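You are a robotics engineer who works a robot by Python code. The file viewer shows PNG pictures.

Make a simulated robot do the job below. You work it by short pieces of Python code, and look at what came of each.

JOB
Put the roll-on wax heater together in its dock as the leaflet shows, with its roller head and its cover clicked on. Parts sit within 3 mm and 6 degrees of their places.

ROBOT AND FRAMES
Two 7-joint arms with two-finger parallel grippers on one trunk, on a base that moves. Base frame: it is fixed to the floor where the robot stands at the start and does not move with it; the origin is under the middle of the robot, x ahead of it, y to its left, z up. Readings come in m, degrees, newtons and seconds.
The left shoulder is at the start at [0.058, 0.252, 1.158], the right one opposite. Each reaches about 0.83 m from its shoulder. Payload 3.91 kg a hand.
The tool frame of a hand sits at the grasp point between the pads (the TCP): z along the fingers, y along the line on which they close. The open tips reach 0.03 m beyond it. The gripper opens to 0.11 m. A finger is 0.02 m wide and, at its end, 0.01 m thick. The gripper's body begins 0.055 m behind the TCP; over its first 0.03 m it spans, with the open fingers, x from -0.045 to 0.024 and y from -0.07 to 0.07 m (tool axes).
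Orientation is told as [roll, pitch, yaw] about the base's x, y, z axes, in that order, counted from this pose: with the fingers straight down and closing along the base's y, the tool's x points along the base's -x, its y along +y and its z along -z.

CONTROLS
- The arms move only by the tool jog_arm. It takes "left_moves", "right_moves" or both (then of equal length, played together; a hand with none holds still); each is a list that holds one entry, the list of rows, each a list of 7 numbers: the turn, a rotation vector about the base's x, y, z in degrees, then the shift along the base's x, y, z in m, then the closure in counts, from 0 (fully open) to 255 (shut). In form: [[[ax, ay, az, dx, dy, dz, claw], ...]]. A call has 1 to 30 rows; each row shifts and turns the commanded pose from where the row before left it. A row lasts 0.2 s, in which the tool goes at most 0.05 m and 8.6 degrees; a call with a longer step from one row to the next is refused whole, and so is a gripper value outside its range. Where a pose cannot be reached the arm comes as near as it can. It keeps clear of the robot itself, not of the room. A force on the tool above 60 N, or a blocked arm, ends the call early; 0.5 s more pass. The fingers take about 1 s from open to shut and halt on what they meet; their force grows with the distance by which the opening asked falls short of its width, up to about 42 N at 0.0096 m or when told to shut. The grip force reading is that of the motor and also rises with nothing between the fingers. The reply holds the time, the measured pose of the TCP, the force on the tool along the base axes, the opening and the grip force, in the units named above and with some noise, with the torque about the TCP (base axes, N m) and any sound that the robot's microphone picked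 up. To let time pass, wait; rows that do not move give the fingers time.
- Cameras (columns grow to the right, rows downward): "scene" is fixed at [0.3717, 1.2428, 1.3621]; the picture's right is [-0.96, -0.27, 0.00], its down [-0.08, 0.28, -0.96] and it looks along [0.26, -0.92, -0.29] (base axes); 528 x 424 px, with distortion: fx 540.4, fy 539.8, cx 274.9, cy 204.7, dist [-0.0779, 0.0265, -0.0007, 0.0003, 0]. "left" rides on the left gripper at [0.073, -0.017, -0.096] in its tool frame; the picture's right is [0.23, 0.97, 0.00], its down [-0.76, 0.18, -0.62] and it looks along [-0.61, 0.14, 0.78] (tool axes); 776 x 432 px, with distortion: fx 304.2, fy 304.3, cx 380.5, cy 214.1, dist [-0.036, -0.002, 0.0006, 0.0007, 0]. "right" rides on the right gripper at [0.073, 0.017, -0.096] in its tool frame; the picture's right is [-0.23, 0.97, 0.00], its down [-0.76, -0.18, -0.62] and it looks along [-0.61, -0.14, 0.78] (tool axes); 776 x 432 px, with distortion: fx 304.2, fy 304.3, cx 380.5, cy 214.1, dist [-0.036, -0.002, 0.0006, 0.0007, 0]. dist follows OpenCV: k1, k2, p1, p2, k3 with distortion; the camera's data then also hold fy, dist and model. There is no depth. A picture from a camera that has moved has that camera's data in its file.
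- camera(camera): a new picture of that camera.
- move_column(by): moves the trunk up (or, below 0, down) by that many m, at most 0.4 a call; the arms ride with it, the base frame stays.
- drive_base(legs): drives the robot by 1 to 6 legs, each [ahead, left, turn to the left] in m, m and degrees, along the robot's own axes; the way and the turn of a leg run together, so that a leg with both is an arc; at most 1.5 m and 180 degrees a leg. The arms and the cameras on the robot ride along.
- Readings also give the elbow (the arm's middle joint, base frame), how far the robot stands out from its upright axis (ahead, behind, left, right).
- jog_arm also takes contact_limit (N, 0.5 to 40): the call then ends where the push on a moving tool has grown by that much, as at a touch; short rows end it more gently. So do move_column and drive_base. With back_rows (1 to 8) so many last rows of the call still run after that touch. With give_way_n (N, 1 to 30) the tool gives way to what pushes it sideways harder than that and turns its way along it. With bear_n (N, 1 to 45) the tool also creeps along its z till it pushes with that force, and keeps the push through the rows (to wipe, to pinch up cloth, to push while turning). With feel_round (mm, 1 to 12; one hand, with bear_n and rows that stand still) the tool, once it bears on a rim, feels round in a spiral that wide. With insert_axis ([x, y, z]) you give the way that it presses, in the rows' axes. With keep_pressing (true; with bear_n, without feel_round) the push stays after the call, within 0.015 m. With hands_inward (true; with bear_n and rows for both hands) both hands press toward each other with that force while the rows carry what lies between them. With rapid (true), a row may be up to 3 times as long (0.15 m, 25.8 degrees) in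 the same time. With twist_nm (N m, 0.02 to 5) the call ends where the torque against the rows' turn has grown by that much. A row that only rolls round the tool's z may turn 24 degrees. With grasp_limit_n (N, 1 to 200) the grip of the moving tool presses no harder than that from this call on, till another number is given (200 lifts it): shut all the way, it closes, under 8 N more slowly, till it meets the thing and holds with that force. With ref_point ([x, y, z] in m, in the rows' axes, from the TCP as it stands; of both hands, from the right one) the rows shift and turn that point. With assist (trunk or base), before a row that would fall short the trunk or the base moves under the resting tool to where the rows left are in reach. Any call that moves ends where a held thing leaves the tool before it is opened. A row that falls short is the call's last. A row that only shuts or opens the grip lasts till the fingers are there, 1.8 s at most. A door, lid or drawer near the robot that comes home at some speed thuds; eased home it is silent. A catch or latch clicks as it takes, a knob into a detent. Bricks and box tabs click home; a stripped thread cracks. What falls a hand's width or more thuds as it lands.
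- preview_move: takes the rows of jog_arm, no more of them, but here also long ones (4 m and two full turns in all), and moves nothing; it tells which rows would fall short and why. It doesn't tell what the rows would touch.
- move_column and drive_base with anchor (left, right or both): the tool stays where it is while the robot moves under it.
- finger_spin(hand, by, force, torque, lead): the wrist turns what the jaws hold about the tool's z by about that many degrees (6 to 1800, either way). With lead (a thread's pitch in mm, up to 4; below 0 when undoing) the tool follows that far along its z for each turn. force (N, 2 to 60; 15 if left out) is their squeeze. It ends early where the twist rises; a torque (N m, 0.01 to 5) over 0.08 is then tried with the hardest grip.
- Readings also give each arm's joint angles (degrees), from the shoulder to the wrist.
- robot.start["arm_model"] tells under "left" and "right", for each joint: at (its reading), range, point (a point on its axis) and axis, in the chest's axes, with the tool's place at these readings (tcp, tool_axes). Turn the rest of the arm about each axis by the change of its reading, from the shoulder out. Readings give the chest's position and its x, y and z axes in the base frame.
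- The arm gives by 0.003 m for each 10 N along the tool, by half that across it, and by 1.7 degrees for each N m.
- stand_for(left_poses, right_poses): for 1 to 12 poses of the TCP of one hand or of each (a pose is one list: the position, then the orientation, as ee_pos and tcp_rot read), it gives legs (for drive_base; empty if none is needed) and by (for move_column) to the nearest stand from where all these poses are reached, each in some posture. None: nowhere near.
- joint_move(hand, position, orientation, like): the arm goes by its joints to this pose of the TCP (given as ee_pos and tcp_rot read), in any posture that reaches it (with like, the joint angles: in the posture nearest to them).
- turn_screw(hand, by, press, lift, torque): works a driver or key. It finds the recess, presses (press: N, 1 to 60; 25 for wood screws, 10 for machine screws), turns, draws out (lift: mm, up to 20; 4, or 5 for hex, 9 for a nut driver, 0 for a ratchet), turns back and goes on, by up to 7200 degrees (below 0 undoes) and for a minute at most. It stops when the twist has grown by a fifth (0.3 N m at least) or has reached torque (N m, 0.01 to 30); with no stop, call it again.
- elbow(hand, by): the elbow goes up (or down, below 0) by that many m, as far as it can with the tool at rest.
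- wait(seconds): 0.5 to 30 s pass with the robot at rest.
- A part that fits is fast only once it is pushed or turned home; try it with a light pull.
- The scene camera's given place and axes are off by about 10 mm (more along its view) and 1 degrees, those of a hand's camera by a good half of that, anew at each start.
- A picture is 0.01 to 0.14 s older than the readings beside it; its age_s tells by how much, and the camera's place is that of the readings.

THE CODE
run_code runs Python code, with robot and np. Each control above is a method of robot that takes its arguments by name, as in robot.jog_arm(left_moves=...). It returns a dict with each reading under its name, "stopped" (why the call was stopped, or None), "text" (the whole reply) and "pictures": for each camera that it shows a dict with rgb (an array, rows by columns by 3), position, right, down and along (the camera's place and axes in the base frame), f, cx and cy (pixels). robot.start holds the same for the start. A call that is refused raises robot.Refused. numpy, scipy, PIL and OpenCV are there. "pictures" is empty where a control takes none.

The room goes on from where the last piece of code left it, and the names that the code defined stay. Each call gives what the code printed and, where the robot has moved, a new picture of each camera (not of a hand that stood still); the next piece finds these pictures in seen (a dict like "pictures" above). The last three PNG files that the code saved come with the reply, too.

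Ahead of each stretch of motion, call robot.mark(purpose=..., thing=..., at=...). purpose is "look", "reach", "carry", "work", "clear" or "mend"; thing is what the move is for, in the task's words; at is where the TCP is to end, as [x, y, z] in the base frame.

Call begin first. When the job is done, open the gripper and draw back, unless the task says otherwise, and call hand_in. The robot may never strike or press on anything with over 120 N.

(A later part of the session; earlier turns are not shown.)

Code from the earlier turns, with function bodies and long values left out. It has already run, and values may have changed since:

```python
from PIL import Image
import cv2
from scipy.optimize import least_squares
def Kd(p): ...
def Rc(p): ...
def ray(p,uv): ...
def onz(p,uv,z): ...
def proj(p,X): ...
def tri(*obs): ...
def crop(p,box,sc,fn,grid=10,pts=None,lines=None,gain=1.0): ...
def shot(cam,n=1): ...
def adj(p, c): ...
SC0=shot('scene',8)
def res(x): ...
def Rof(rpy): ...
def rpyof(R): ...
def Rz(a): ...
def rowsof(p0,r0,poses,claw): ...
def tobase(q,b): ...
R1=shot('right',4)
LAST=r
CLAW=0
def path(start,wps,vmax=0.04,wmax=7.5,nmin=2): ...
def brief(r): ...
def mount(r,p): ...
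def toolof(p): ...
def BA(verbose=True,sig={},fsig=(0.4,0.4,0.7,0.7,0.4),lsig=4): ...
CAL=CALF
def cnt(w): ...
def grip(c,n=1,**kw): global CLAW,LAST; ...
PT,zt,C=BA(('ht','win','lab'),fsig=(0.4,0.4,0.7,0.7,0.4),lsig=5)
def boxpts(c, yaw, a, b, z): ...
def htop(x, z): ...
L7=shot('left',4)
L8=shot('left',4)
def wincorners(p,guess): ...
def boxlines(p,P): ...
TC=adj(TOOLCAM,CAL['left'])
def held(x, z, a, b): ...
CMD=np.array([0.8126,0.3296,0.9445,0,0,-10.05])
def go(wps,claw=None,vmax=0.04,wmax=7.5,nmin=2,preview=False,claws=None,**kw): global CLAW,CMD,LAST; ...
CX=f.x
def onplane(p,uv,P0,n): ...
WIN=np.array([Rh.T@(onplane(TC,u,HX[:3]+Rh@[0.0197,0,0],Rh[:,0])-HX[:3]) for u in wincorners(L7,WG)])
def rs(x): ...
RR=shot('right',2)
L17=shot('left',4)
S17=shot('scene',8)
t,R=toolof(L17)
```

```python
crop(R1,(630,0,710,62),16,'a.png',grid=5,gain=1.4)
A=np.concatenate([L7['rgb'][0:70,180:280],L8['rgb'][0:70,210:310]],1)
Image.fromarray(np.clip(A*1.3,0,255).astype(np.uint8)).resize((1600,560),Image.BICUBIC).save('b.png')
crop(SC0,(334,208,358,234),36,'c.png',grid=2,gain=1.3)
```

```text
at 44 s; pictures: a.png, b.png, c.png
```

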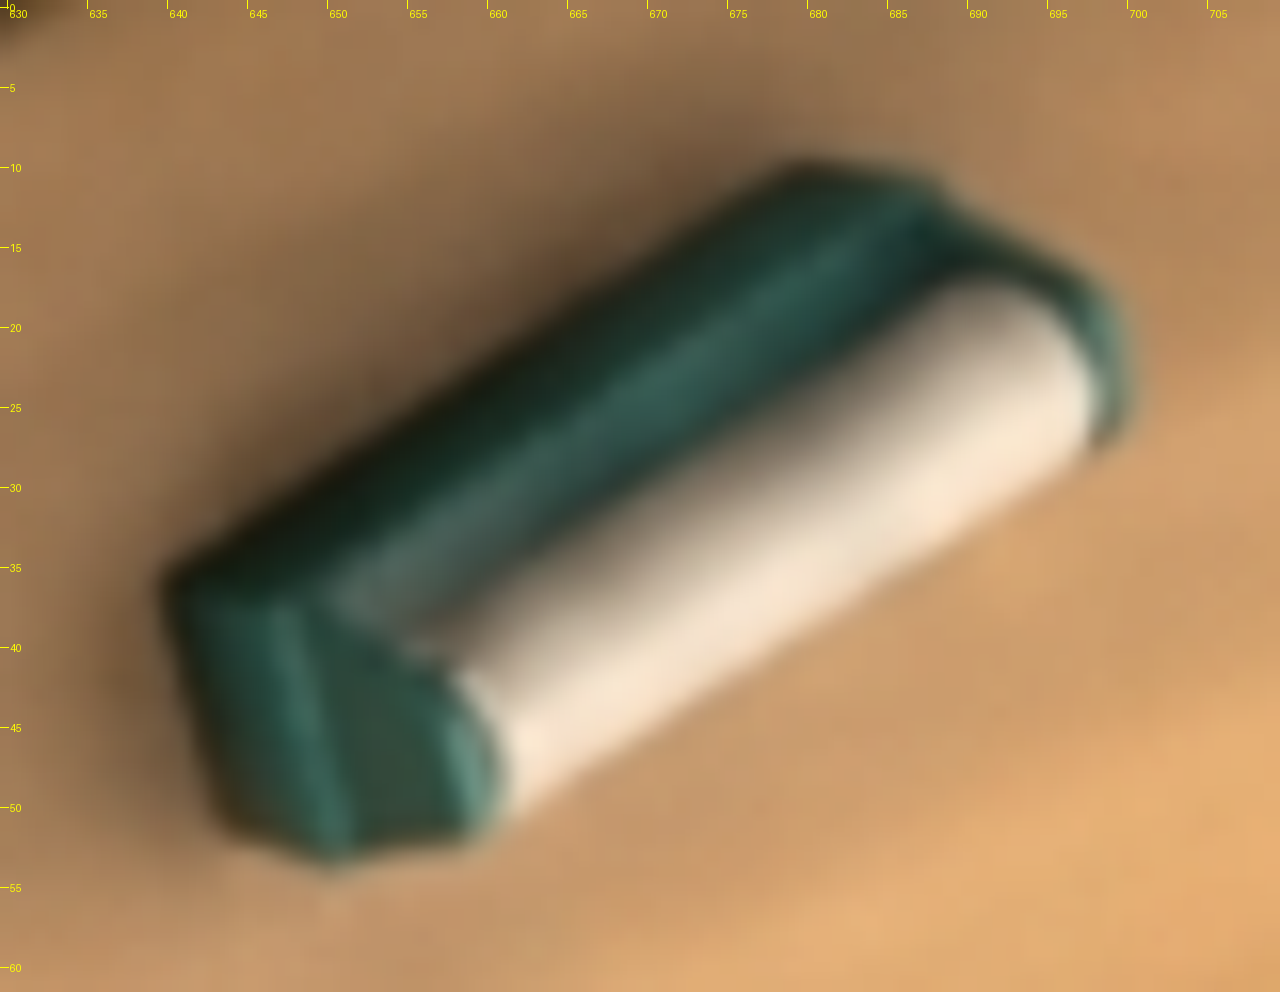

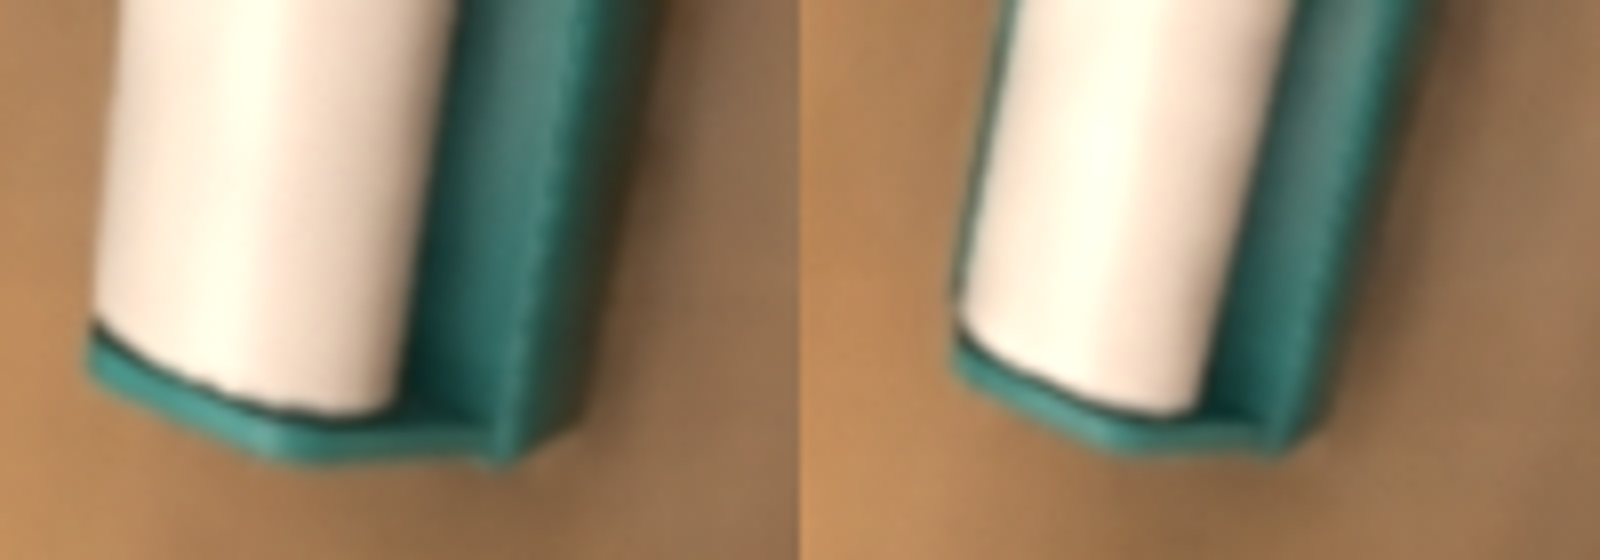

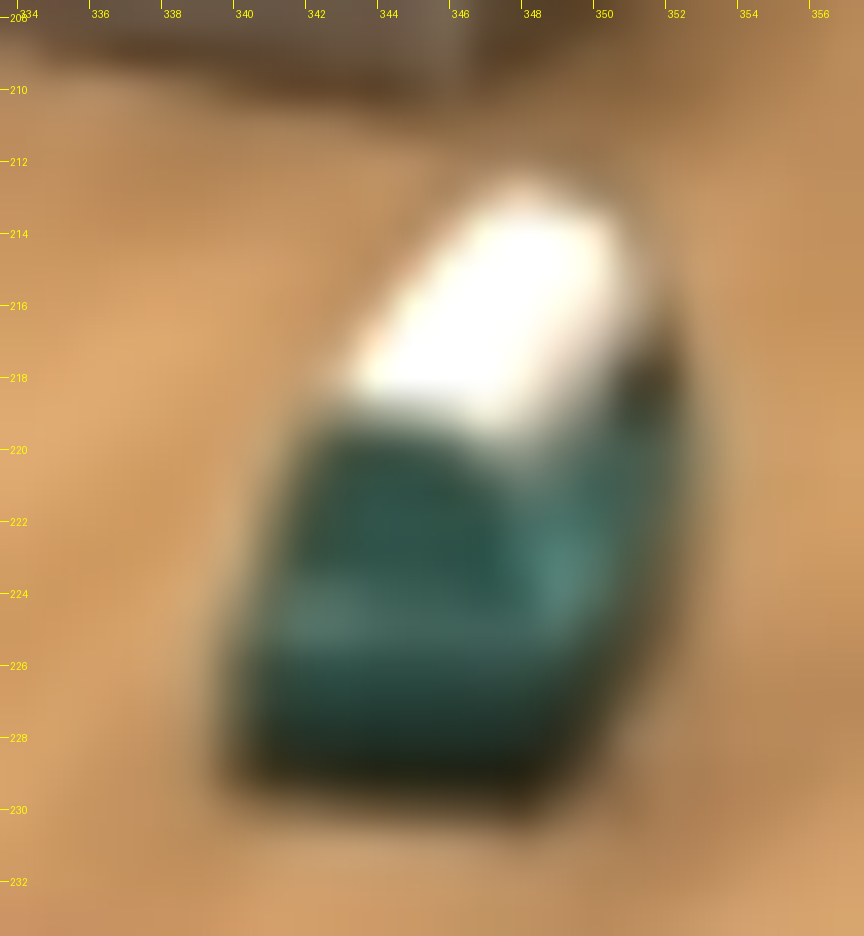

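```python
cR=C['R1']
P=[onz(cR,u,zt) for u in[(639.3,35.3),(679,9.3),(643.3,51.6)]];print(P)
ctr=(P[1]+P[2])/2;yw=np.degrees(np.arctan2(*(P[1]-P[0])[1::-1]))-90;print(ctr,yw,np.linalg.norm(P[1]-P[0]),np.linalg.norm(P[2]-P[0]))
robot.mark(purpose='clear',thing='wax cartridge',at=[0.812,0.331,1.03])
grip(cnt(0.07))
L18=shot('left',4)
tgt=[ctr[0]-0.001,ctr[1]-0.0005,0.925,0,0,yw]
W=[[0.812,0.331,1.028,0,0,-10.1],[0.77,0.25,1.055,0,0,-9.5],[0.66,0.03,1.02,0,0,-7],[0.592,-0.11,0.96,0,0,yw],tgt]
Q=path(CMD,W,0.045,7.5);rows=rowsof(CMD[:3],CMD[3:],Q,CLAW);n=len(rows)
w=np.r_[np.zeros(5),np.hanning(n-5+2)[1:-1]];w/=w.sum()
rrows=[[0,0,0,*(np.array([-0.005,-0.035,-0.05])*k).tolist(),0] for k in w]
print(n,robot.preview_move(left_moves=[rows],right_moves=[rrows])['text'])
robot.mark(purpose='reach',thing='roller head',at=[float(v) for v in tgt[:3]])
r=go(W,vmax=0.045,right_moves=[rrows]);print(r['right_joint angles'],r['right_ee_pos'])
L19=shot('left',6);S19=shot('scene',8)
t,R=toolof(L19);print(t,rpyof(R))
crop(L19,(310,60,450,170),10,'a.png',gain=1.3)
crop(S19,(160,205,235,315),11,'c.png',gain=1.1,grid=5)
```

```text
[array([ 0.5703, -0.1532,  0.8412]), array([ 0.5736, -0.1029,  0.8412]), array([ 0.595 , -0.1552,  0.8412])]
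[ 0.5843 -0.1291  0.8412] -3.737803529010307 0.05038480841333883 0.024799967770246144
t 44.6 pos [0.8102, 0.3316, 0.9872] [0.3, 0.1, -10.1] F [-0.3, -0.1, -1.1] M [-0.01, 0.01, 0.03] open 0.0703 0.1 stopped: None
  > left joints allow a turn about the tool's z of: [160.0, -170.0]
  > stops so far: 1
  q [101.8, 99.3, -76.0, 74.5, 91.6, -91.6, -4.9] elbow [0.5027, 0.3285, 1.1706] chest [0.2166, -0.182, 1.1643]
15 every row is in reach
t 48.2 pos [0.5827, -0.1291, 0.9251] [0.2, -0.1, -3.9] F [0.4, 0.0, -0.4] M [0.0, -0.02, 0.0] open 0.0703 0.3 stopped: None
  > left joints allow a turn about the tool's z of: [270.0, -70.0]
  > right joints allow a turn about the tool's z of: [270.0, -100.0]
  > stops so far: 1
  q [96.4, 58.9, -79.3, 139.4, 80.0, -94.0, 105.0] elbow [0.6544, 0.1703, 1.1] chest [0.2162, -0.1809, 1.1656]
  cmd [ 0.5833 -0.1296  0.925   0.      0.     -3.7378]
[133.1, 44.3, -68.0, 136.2, -55.0, 103.0, -81.4] [0.3398, -0.4463, 1.1446]
[ 0.5839 -0.1281  0.9258] [ 0.2175 -0.1404 -3.9897]
at 48 s; pictures: scene, right, left, a.png, c.png
```

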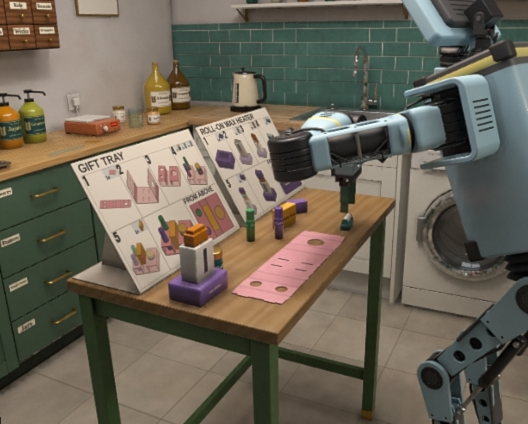

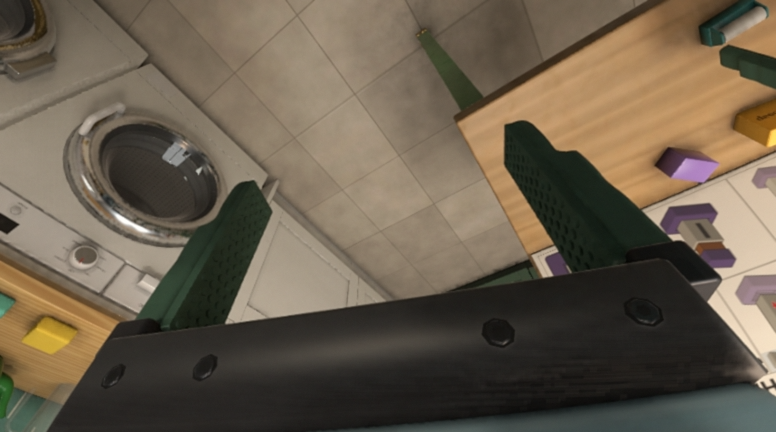

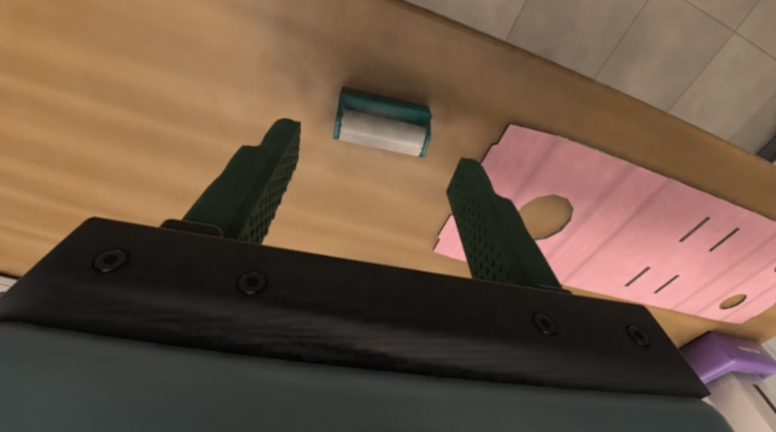

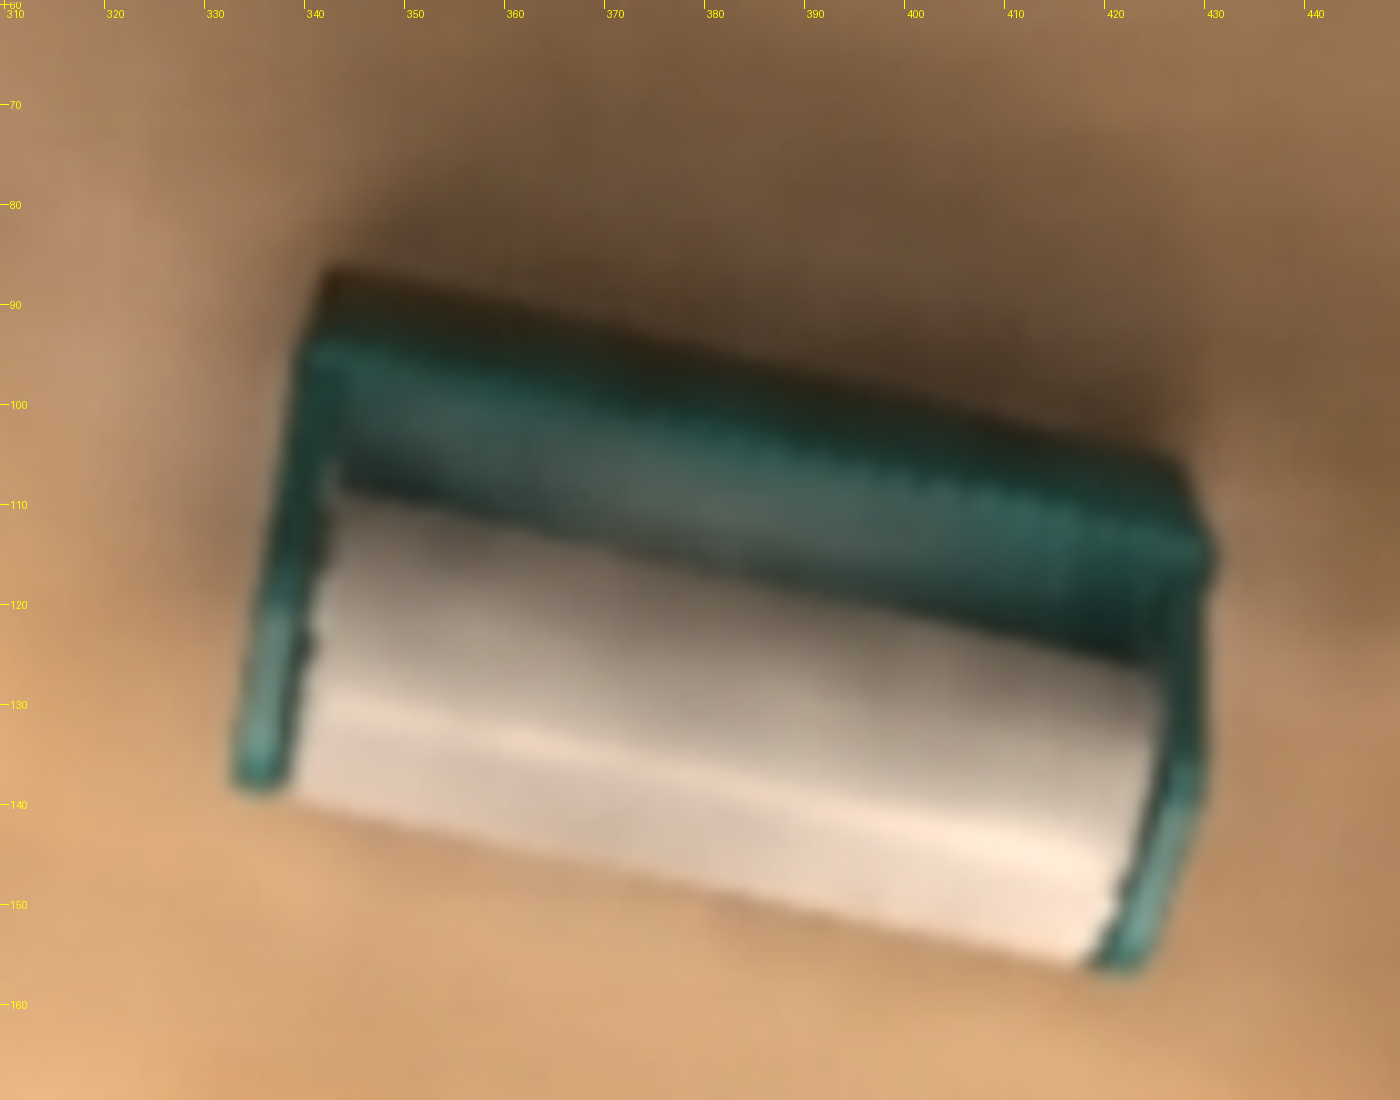

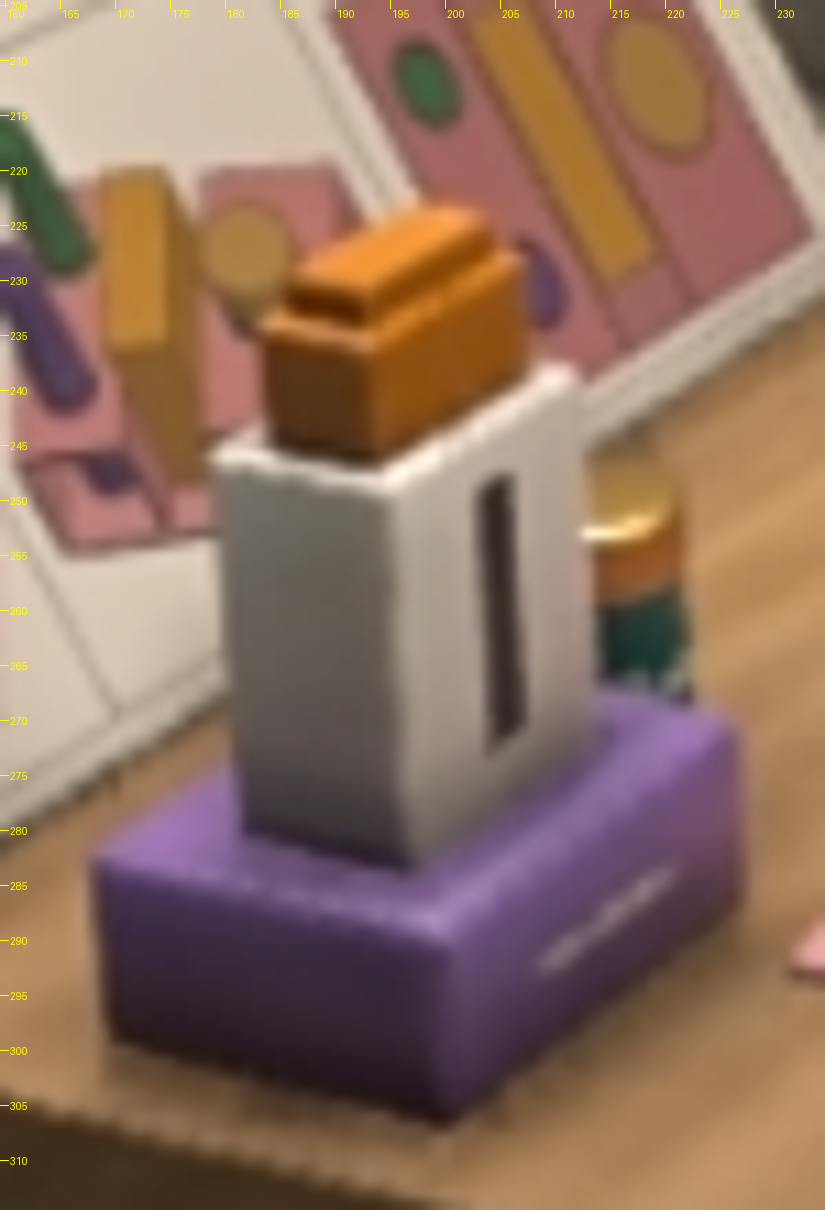

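```python
c19=adj(L19,CAL['left'])
a=onz(c19,(342,85.6),zt);b=onz(c19,(428,105.3),zt);print(a,b,np.linalg.norm(b-a));yw=np.degrees(np.arctan2(*(b-a)[1::-1]))-90
ctr=(a+b)/2+Rz(yw)@[0.0123,0,0];print(ctr,yw,ctr-t,yw-rpyof(R)[2])
n_=Rz(yw)[:,0]
print([onplane(c19,u,a,n_) for u in[(339.3,93.7),(431.6,113.6)]])
print([onplane(c19,u,ctr,n_) for u in[(335.5,130),(425.5,147.5)]])
go([[CMD[0],CMD[1],0.874,0,0,CMD[5]]],preview=True)
```

```text
[ 0.5701 -0.1512  0.8412] [ 0.5732 -0.1005  0.8412] 0.05086369214378993
[ 0.5839 -0.1266  0.8412] -3.4909690021873843 [ 0.      0.0015 -0.0847] 0.4987254764810496
[array([ 0.5701, -0.1511,  0.8563]), array([ 0.5732, -0.1002,  0.8547])]
[array([ 0.5825, -0.1501,  0.8746]), array([ 0.5853, -0.1028,  0.8729])]
3 every row is in reach
at 48 s; pictures: scene
```

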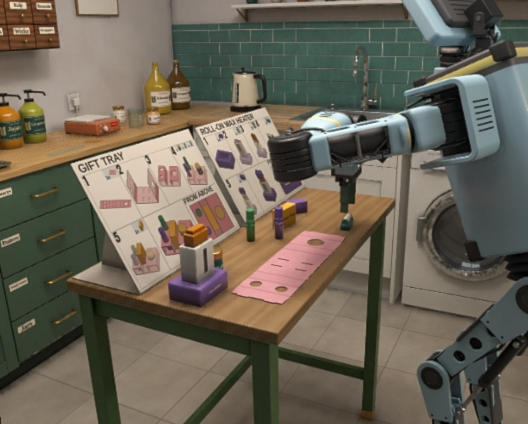

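```python
P_=[0.5833,-0.1283]
robot.mark(purpose='reach',thing='roller head',at=[*P_,0.8735])
go([[*P_,0.8735,0,0,-3.3]],claw=cnt(0.064),vmax=0.015)
L20=shot('left',3)
grip(255)
L21=shot('left',4)
robot.mark(purpose='carry',thing='roller head',at=[0.587,-0.122,0.9])
go([[*P_,0.886,0,0,-3.3],[0.587,-0.122,0.9,0,0,-3.5]],vmax=0.015)
L22=shot('left',6)
for p in(L20,L21,L22): t,R=toolof(p);print(t,rpyof(R))
crop(L21,(295,100,475,230),8,'a.png',gain=1.4)
crop(L22,(295,100,475,230),8,'b.png',gain=1.4)
```

```text
t 49.8 pos [0.5822, -0.1287, 0.875] [0.3, -0.1, -3.3] F [0.2, -0.7, 0.1] M [-0.02, -0.01, -0.02] open 0.0642 0.1 stopped: None
  > left joints allow a turn about the tool's z of: [280.0, -70.0]
  > stops so far: 1
  q [89.8, 58.7, -83.2, 137.0, 70.5, -89.6, 104.0] elbow [0.6467, 0.1697, 1.0768] chest [0.2161, -0.1808, 1.1656]
  cmd [ 0.5833 -0.1283  0.8735  0.      0.     -3.3   ]
t 50.8 pos [0.582, -0.1288, 0.8748] [0.3, -0.1, -3.3] F [-0.1, 1.2, 0.1] M [0.0, 0.01, 0.0] open 0.0512 41.6 stopped: None
  > left joints allow a turn about the tool's z of: [280.0, -70.0]
  > stops so far: 1
  q [89.8, 58.6, -83.2, 137.0, 70.5, -89.6, 104.0] elbow [0.6467, 0.1697, 1.0768] chest [0.2161, -0.1808, 1.1656]
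t 52.1 pos [0.5861, -0.1218, 0.9006] [0.3, -0.1, -3.3] F [-0.1, 0.2, -1.0] M [0.02, 0.02, 0.02] open 0.0512 41.5 stopped: None
  > left joints allow a turn about the tool's z of: [270.0, -70.0]
  > stops so far: 1
  q [92.3, 60.6, -80.4, 138.9, 75.2, -91.8, 103.5] elbow [0.6477, 0.1799, 1.0887] chest [0.2161, -0.1809, 1.1656]
  cmd [ 0.587 -0.122  0.9    0.     0.    -3.5  ]
[ 0.5842 -0.1283  0.8737] [ 0.1814 -0.1083 -3.435 ]
[ 0.584  -0.1284  0.8736] [ 0.2039 -0.0988 -3.4364]
[ 0.586  -0.1207  0.901 ] [ 0.2757 -0.1611 -3.5064]
at 52 s; pictures: scene, left, a.png, b.png
```

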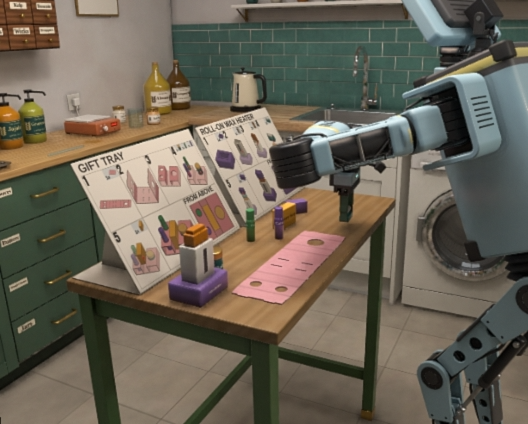

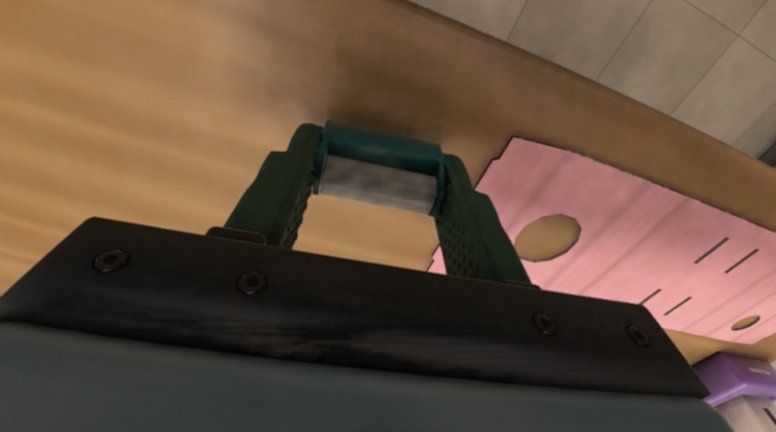

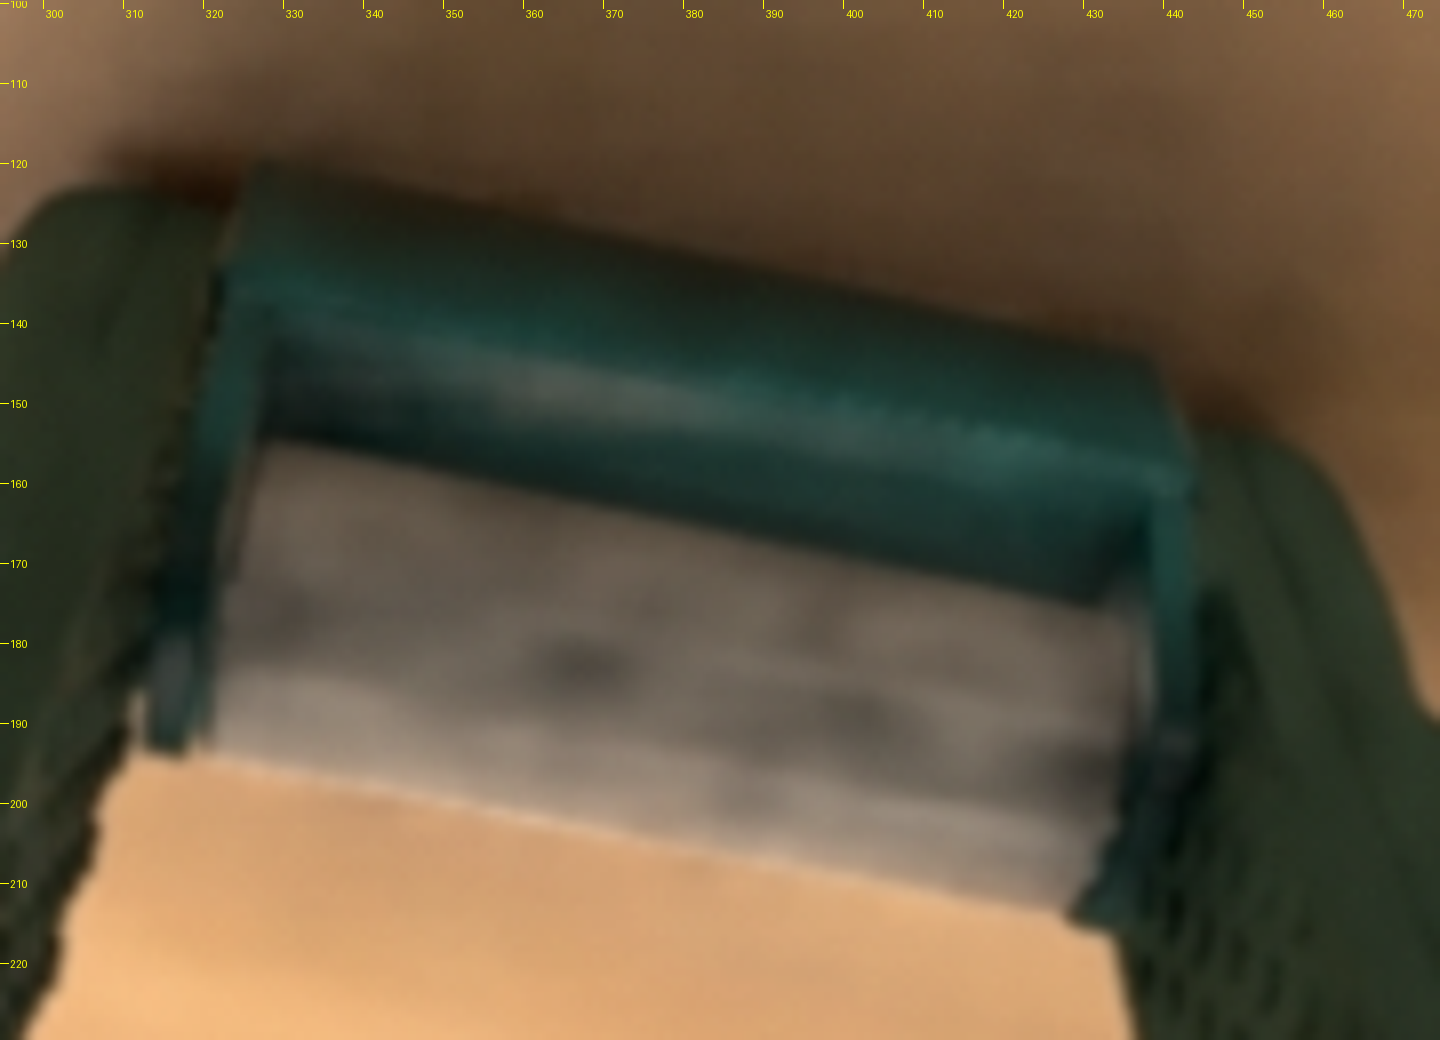

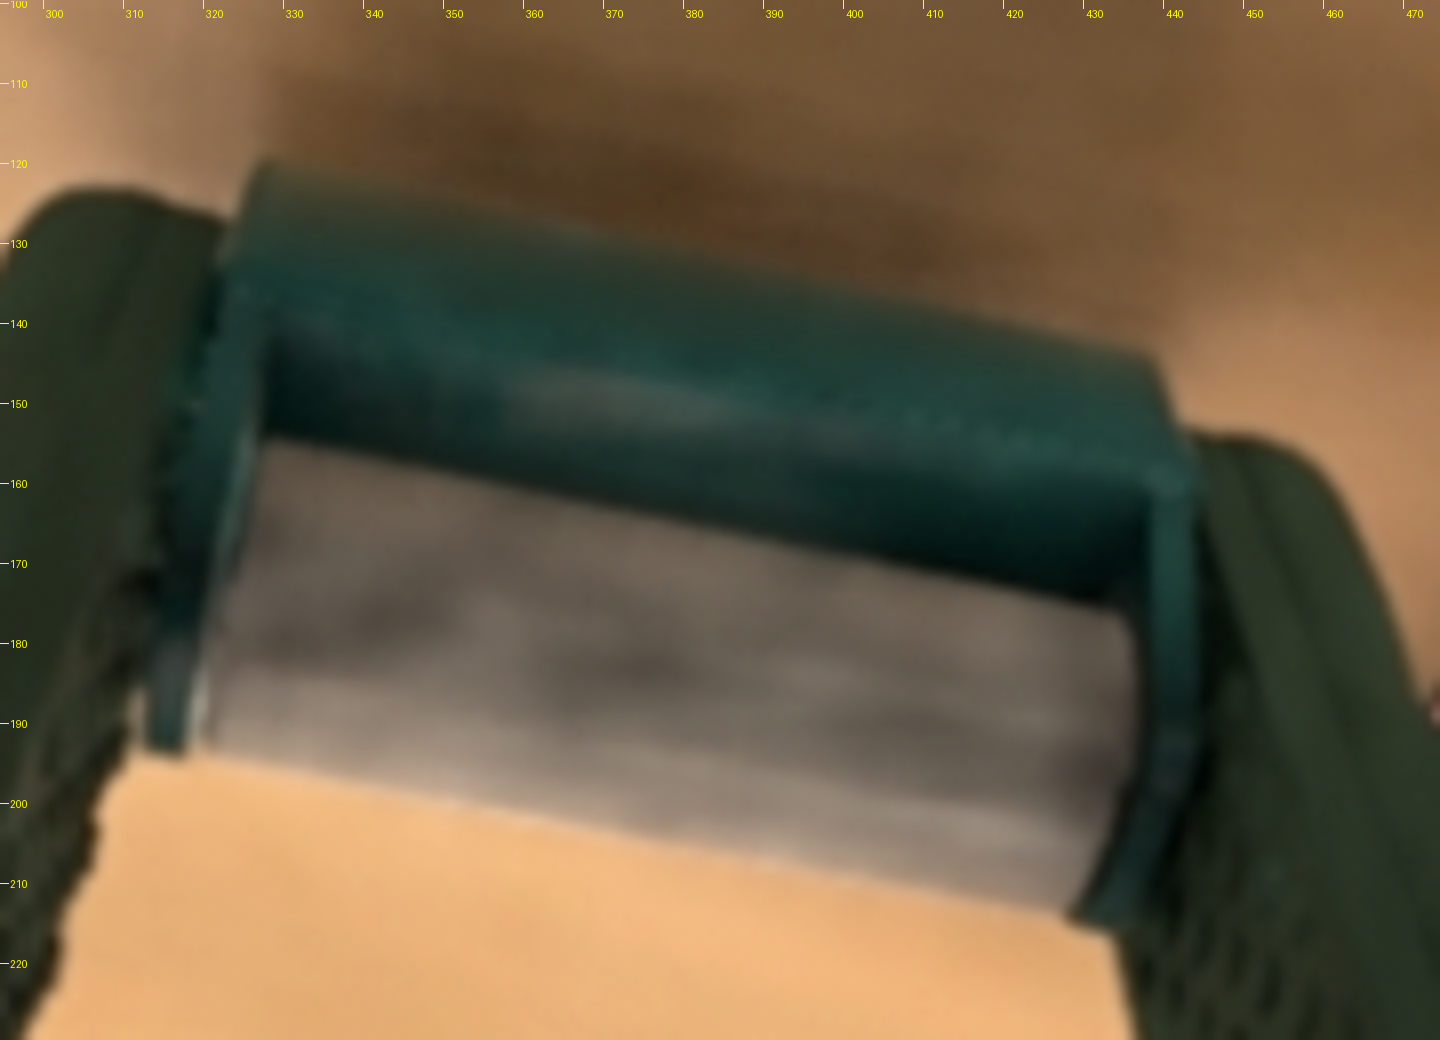

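```python
def rs(x):
    X=np.r_[x[:3],0,0,x[3]]
    return np.r_[(proj(TC,held(X,0,0.0255,0.0123)[:2])-[(327,119),(438.6,144)]).ravel(),(proj(TC,held(X,-0.014,0.0255,0.0123)[:2])-[(322.3,133),(444.3,158.3)]).ravel()*0.5,(x[2]-0.0328)/0.001*0.5]
f=least_squares(rs,[0,0,0.033,0]);RX=np.r_[f.x[:3],0,0,f.x[3]];print('roller in tool',f.x,f.fun.round(1))
W=[[0.625,-0.04,0.95,0,0,-4.5],[0.70,0.12,1.01,0,0,-7],[0.785,0.28,1.037,0,0,-9.6],[0.8122,0.3315,1.024,0,0,-10.1]]
go(W,preview=True,vmax=0.035)
robot.mark(purpose='carry',thing='roller head',at=[0.8122,0.3315,1.024])
go(W,vmax=0.035)
L23=shot('left',6);S23=shot('scene',8)
t,R=toolof(L23);print(t,rpyof(R))
crop(L23,(295,50,475,230),8,'a.png',gain=1.3)
crop(S23,(168,195,222,260),18,'c.png',gain=1.3,grid=5)
```

```text
roller in tool [-0.0006 -0.      0.0337 -0.1089] [-0.1  0.2  0.3  0.  -0.2 -0.4 -0.1  0.1  0.4]
17 every row is in reach
t 56.0 pos [0.8121, 0.3295, 1.0245] [0.1, 0.1, -10.1] F [-0.2, 0.6, 0.0] M [0.03, 0.04, -0.02] open 0.0512 41.7 stopped: None
  > left joints allow a turn about the tool's z of: [160.0, -170.0]
  > stops so far: 1
  q [98.9, 98.6, -66.3, 73.5, 90.0, -98.1, -5.0] elbow [0.5077, 0.325, 1.1715] chest [0.2177, -0.1824, 1.1622]
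  cmd [  0.8122   0.3315   1.024    0.       0.     -10.1   ]
[0.8142 0.3295 1.0241] [  0.087    0.081  -10.0543]
at 56 s; pictures: scene, left, a.png, c.png
```

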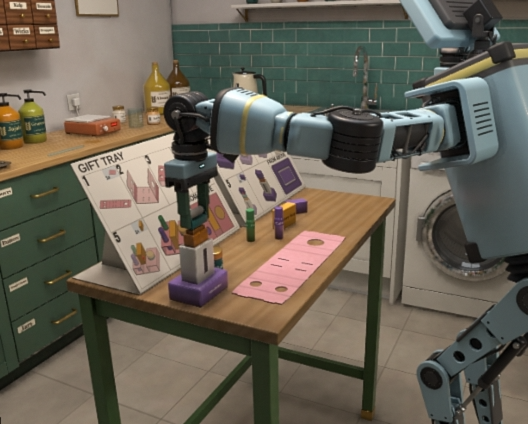

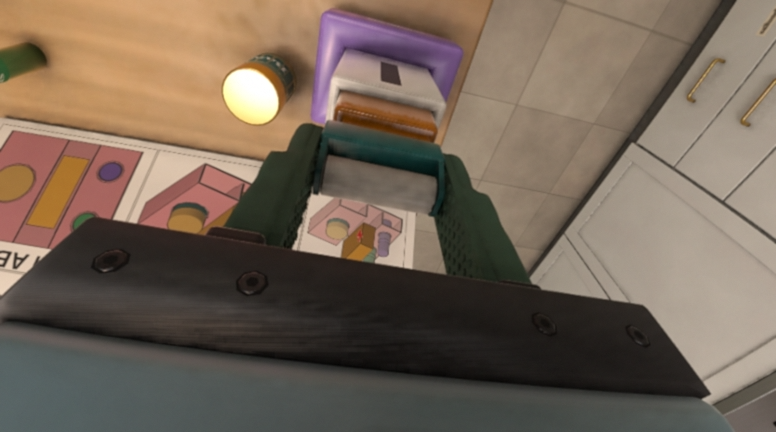

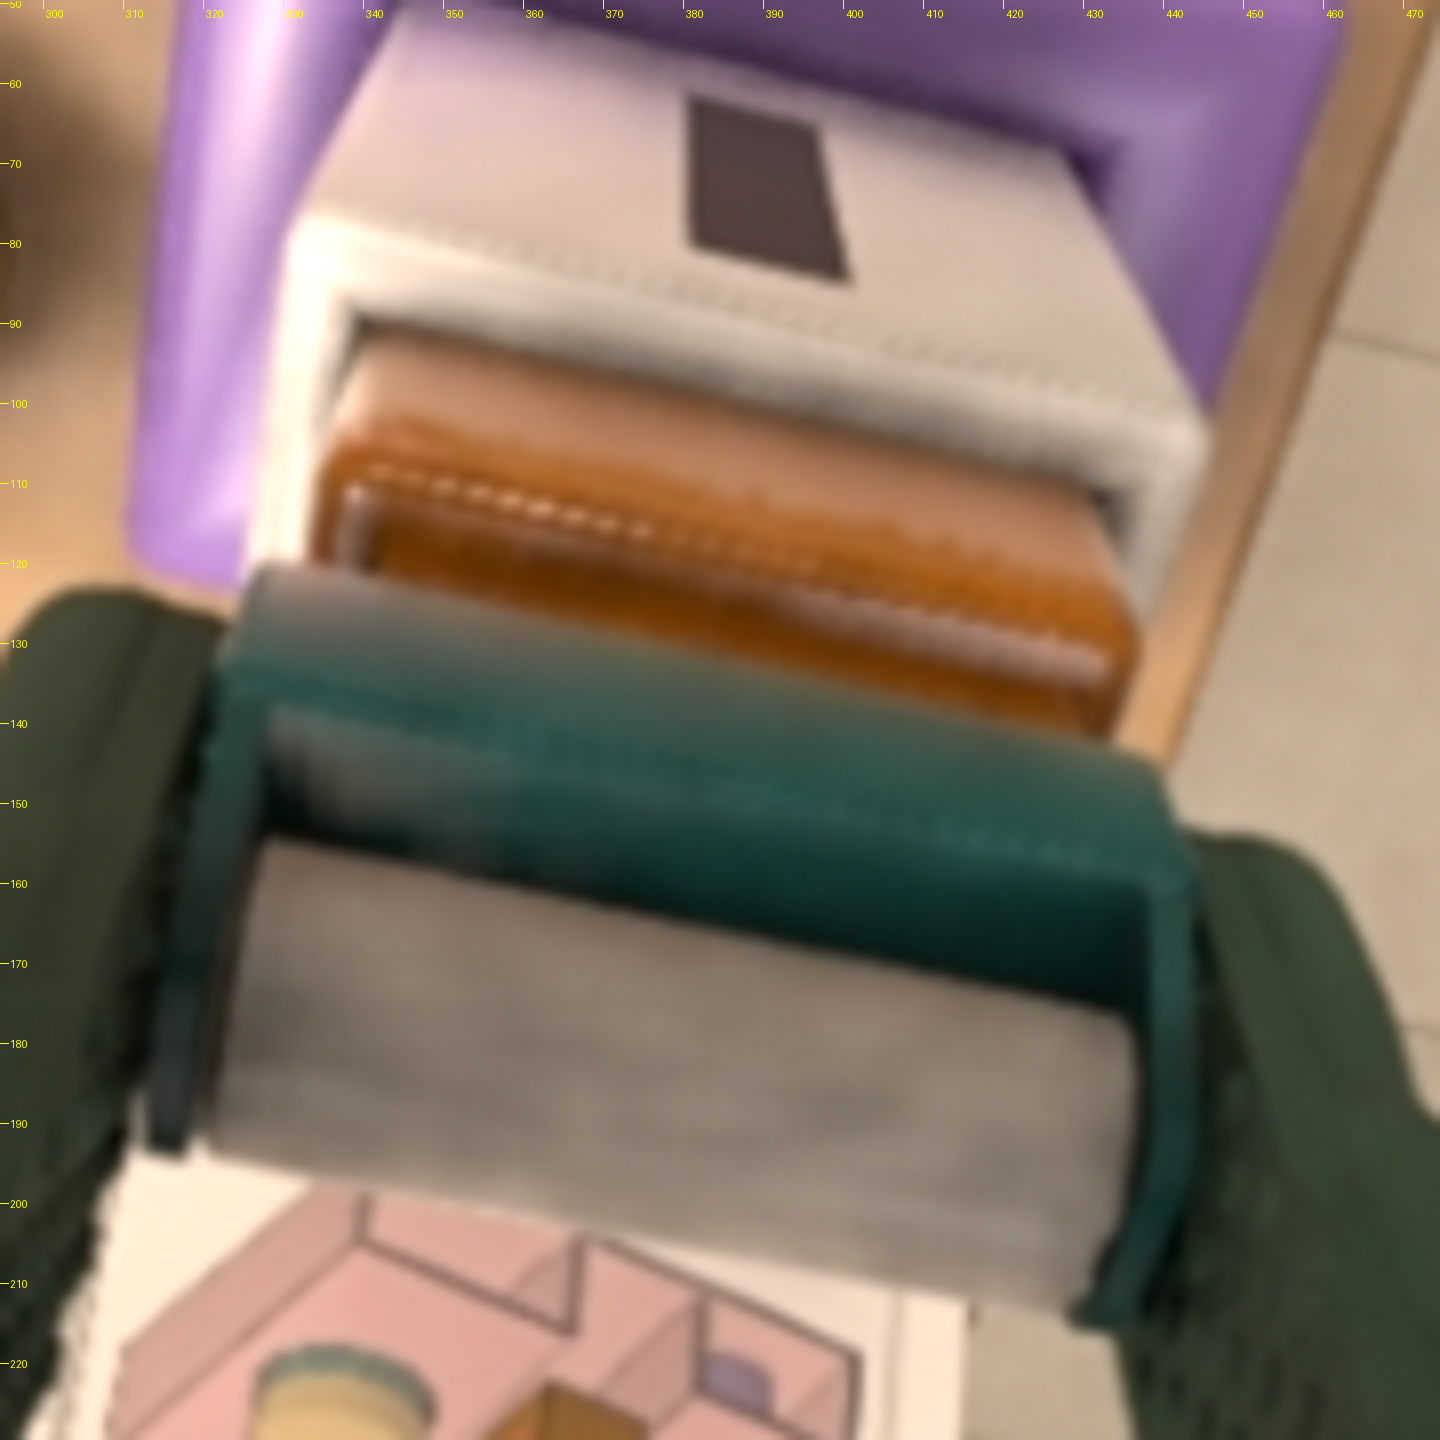

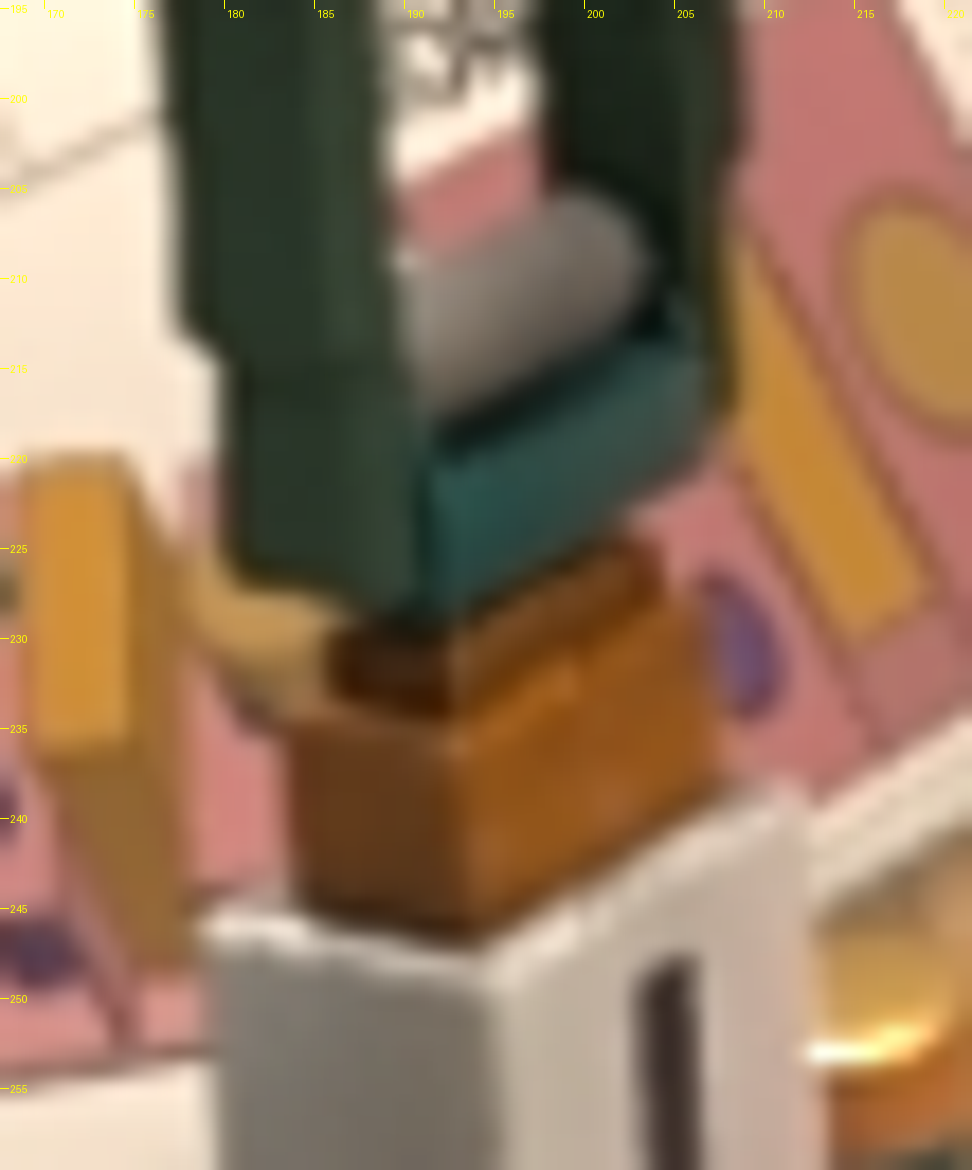

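```python
def fitheater(win,top,z):
    def rs(x):
        X=np.r_[x[:3],0,0,x[3]]
        return np.r_[(proj(TC,held(X,0,0.0316,0.0195)[:2])-top).ravel()*0.5,(proj(TC,x[:3]+WIN@Rz(x[3]).T)-win).ravel(),(x[2]-z)/0.001*0.5]
    f=least_squares(rs,[0,0,z,0]);print('heater in tool',f.x,f.fun.round(1));return f.x
h17=fitheater([(376.8,76.3),(395.6,80.7),(401.3,109.8),(376.3,104.3)],[(316.5,100),(455.5,132)],0.0352)
h23=fitheater([(380.6,61),(396.6,65.5),(401.3,85.3),(380.7,80.3)],[(330.8,76),(446.5,102)],0.0722)
cart=CX[:3]-h17[:3]+h23[:3];print('cart top via heater',cart)
def rs(x):
    X=np.r_[x[:3],0,0,x[3]]
    return np.r_[(proj(TC,held(X,0,0.0255,0.0123)[:2])-[(334.5,106),(437.5,128.5)]).ravel(),(x[2]-cart[2])/0.0005]
f=least_squares(rs,[0,0,0.049,0]);print('cart direct',f.x,f.fun.round(1))
print('world',R@(cart-RX[:3]),R@(f.x[:3]-RX[:3]))
A=np.concatenate([L17['rgb'][60:230,300:470],L18['rgb'][60:230,300:470]],1)
Image.fromarray(np.clip(A*1.3,0,255).astype(np.uint8)).resize((1700,850),Image.BICUBIC).save('b.png')
```

```text
heater in tool [-0.0011  0.0003  0.036  -0.1932] [-0.3 -0.3  0.5 -0.2  0.3 -0.   0.5  0.3 -0.3  0.2 -0.4 -0.1  0.4]
heater in tool [ 0.0006  0.002   0.0725 -0.6967] [ 0.3 -0.3  0.4  0.  -0.1  0.1  0.3 -0.4 -0.1  0.1 -0.4  0.3  0.1]
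cart top via heater [0.0011 0.0019 0.0484]
cart direct [ 0.0008  0.0013  0.0485 -0.6574] [-0.3 -0.   0.3  0.1  0.1]
world [-0.0013  0.0022 -0.0147] [-0.0011  0.0016 -0.0148]
at 56 s; pictures: b.png
```

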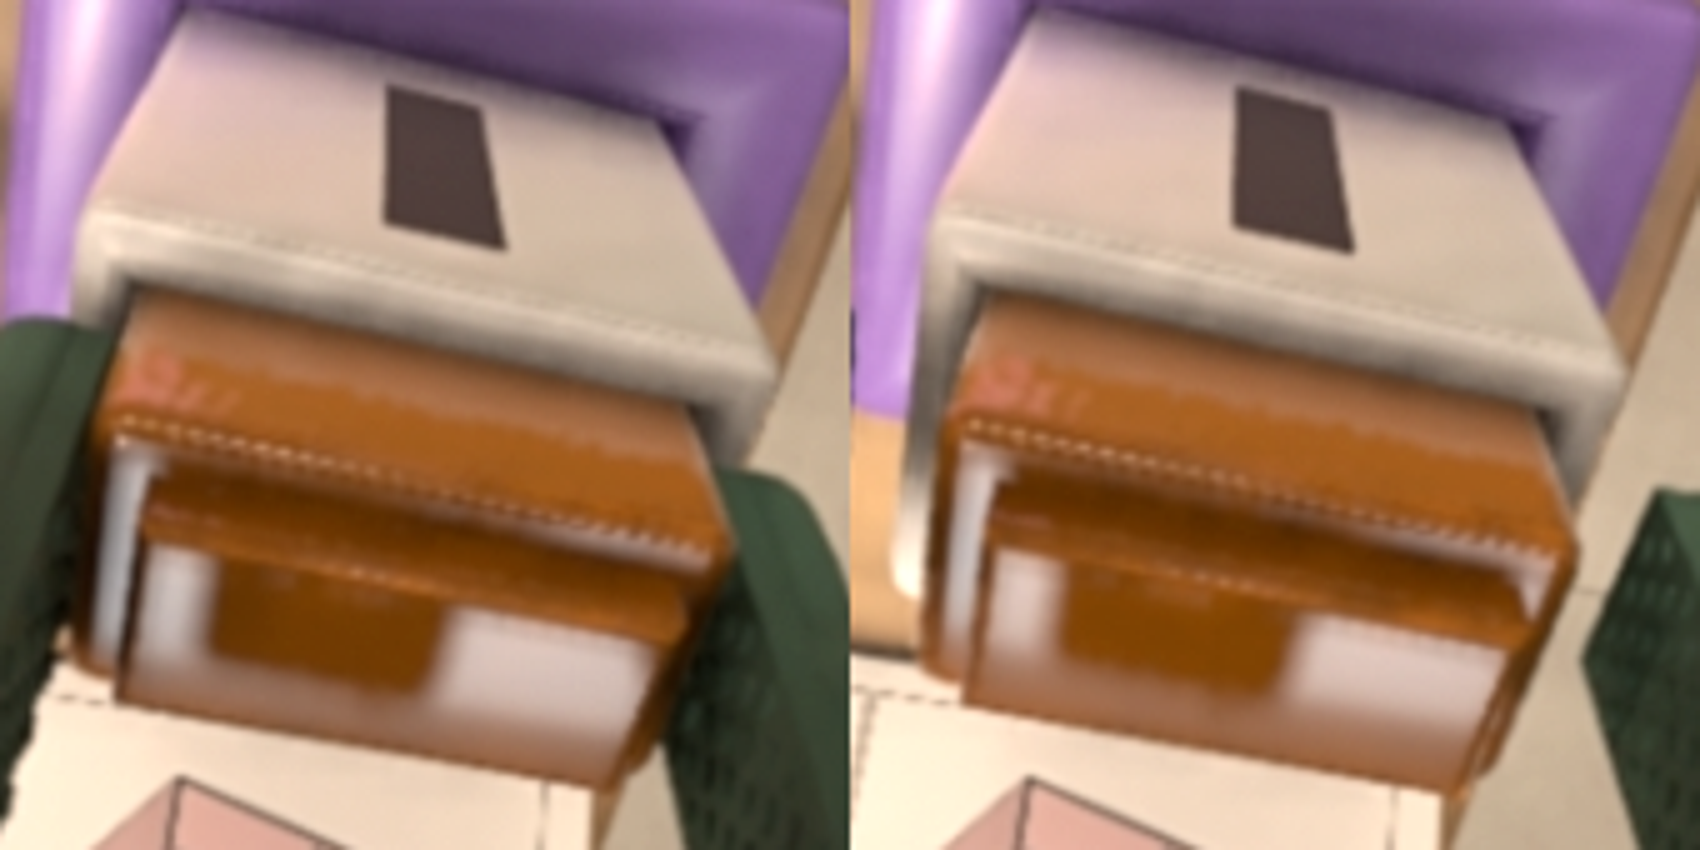

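```python
robot.mark(purpose='carry',thing='roller head',at=[0.8112,0.333,1.019])
go([[0.8112,0.333,1.019,0,0,-9.6]],vmax=0.003)
L24=shot('left',6);S24=shot('scene',8)
t,R=toolof(L24);print(t,rpyof(R))
def track(p0,p1,pts,h=7,sr=9):
    g0=cv2.cvtColor(p0['rgb'],cv2.COLOR_RGB2GRAY).astype(np.float32);g1=cv2.cvtColor(p1['rgb'],cv2.COLOR_RGB2GRAY).astype(np.float32);out=[]
    for u,v in pts:
        T=cv2.resize(cv2.getRectSubPix(g0,(2*h+1,2*h+1),(float(u),float(v))),None,fx=5,fy=5,interpolation=cv2.INTER_CUBIC)
        S=cv2.resize(cv2.getRectSubPix(g1,(2*(h+sr)+1,)*2,(float(u),float(v))),None,fx=5,fy=5,interpolation=cv2.INTER_CUBIC)
        m=cv2.matchTemplate(S,T,cv2.TM_CCOEFF_NORMED);j,i=np.unravel_index(m.argmax(),m.shape);out.append((u+i/5-sr,v+j/5-sr))
    return np.array(out)
W23=[(380.6,61),(396.6,65.5),(401.3,85.3),(380.7,80.3)];T23=[(330.8,76),(446.5,102)]
w=track(L23,L24,W23,h=6);tp=track(L23,L24,T23,h=6);print(w,tp)
h24=fitheater(w,tp,0.0725-(1.0245-LAST['left_ee_pos'][2]))
cart=h24[:3]-h23[:3]+np.array([0.00095,0.0016,0.0485]);print('offset world',R@(cart-RX[:3]))
crop(L24,(295,50,475,230),7,'a.png',gain=1.3)
crop(S24,(168,195,222,260),18,'c.png',gain=1.3,grid=5)
```

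```text
t 56.9 pos [0.8099, 0.3319, 1.0199] [0.0, 0.1, -9.6] F [1.0, -1.5, 0.9] M [0.0, -0.04, -0.05] open 0.0512 41.6 stopped: None
  > left joints allow a turn about the tool's z of: [160.0, -170.0]
  > stops so far: 1
  q [98.5, 99.0, -67.0, 73.6, 90.6, -97.2, -4.8] elbow [0.5066, 0.3263, 1.1711] chest [0.2177, -0.1825, 1.1622]
  cmd [ 0.8112  0.333   1.019   0.      0.     -9.6   ]
[0.8128 0.3315 1.0196] [ 0.0587  0.0957 -9.5747]
[[377.6  64.8]
 [393.6  69.3]
 [397.9  90.3]
 [377.1  85.3]] [[326.2  80.8]
 [443.3 107.6]]
heater in tool [-0.0014  0.0003  0.0684 -0.3732] [ 0.3 -0.3  0.5  0.1 -0.1  0.   0.5 -0.4 -0.2  0.2 -0.6  0.2  0.3]
offset world [ 0.0005 -0.0002 -0.0107]
at 57 s; pictures: scene, left, a.png, c.png
```

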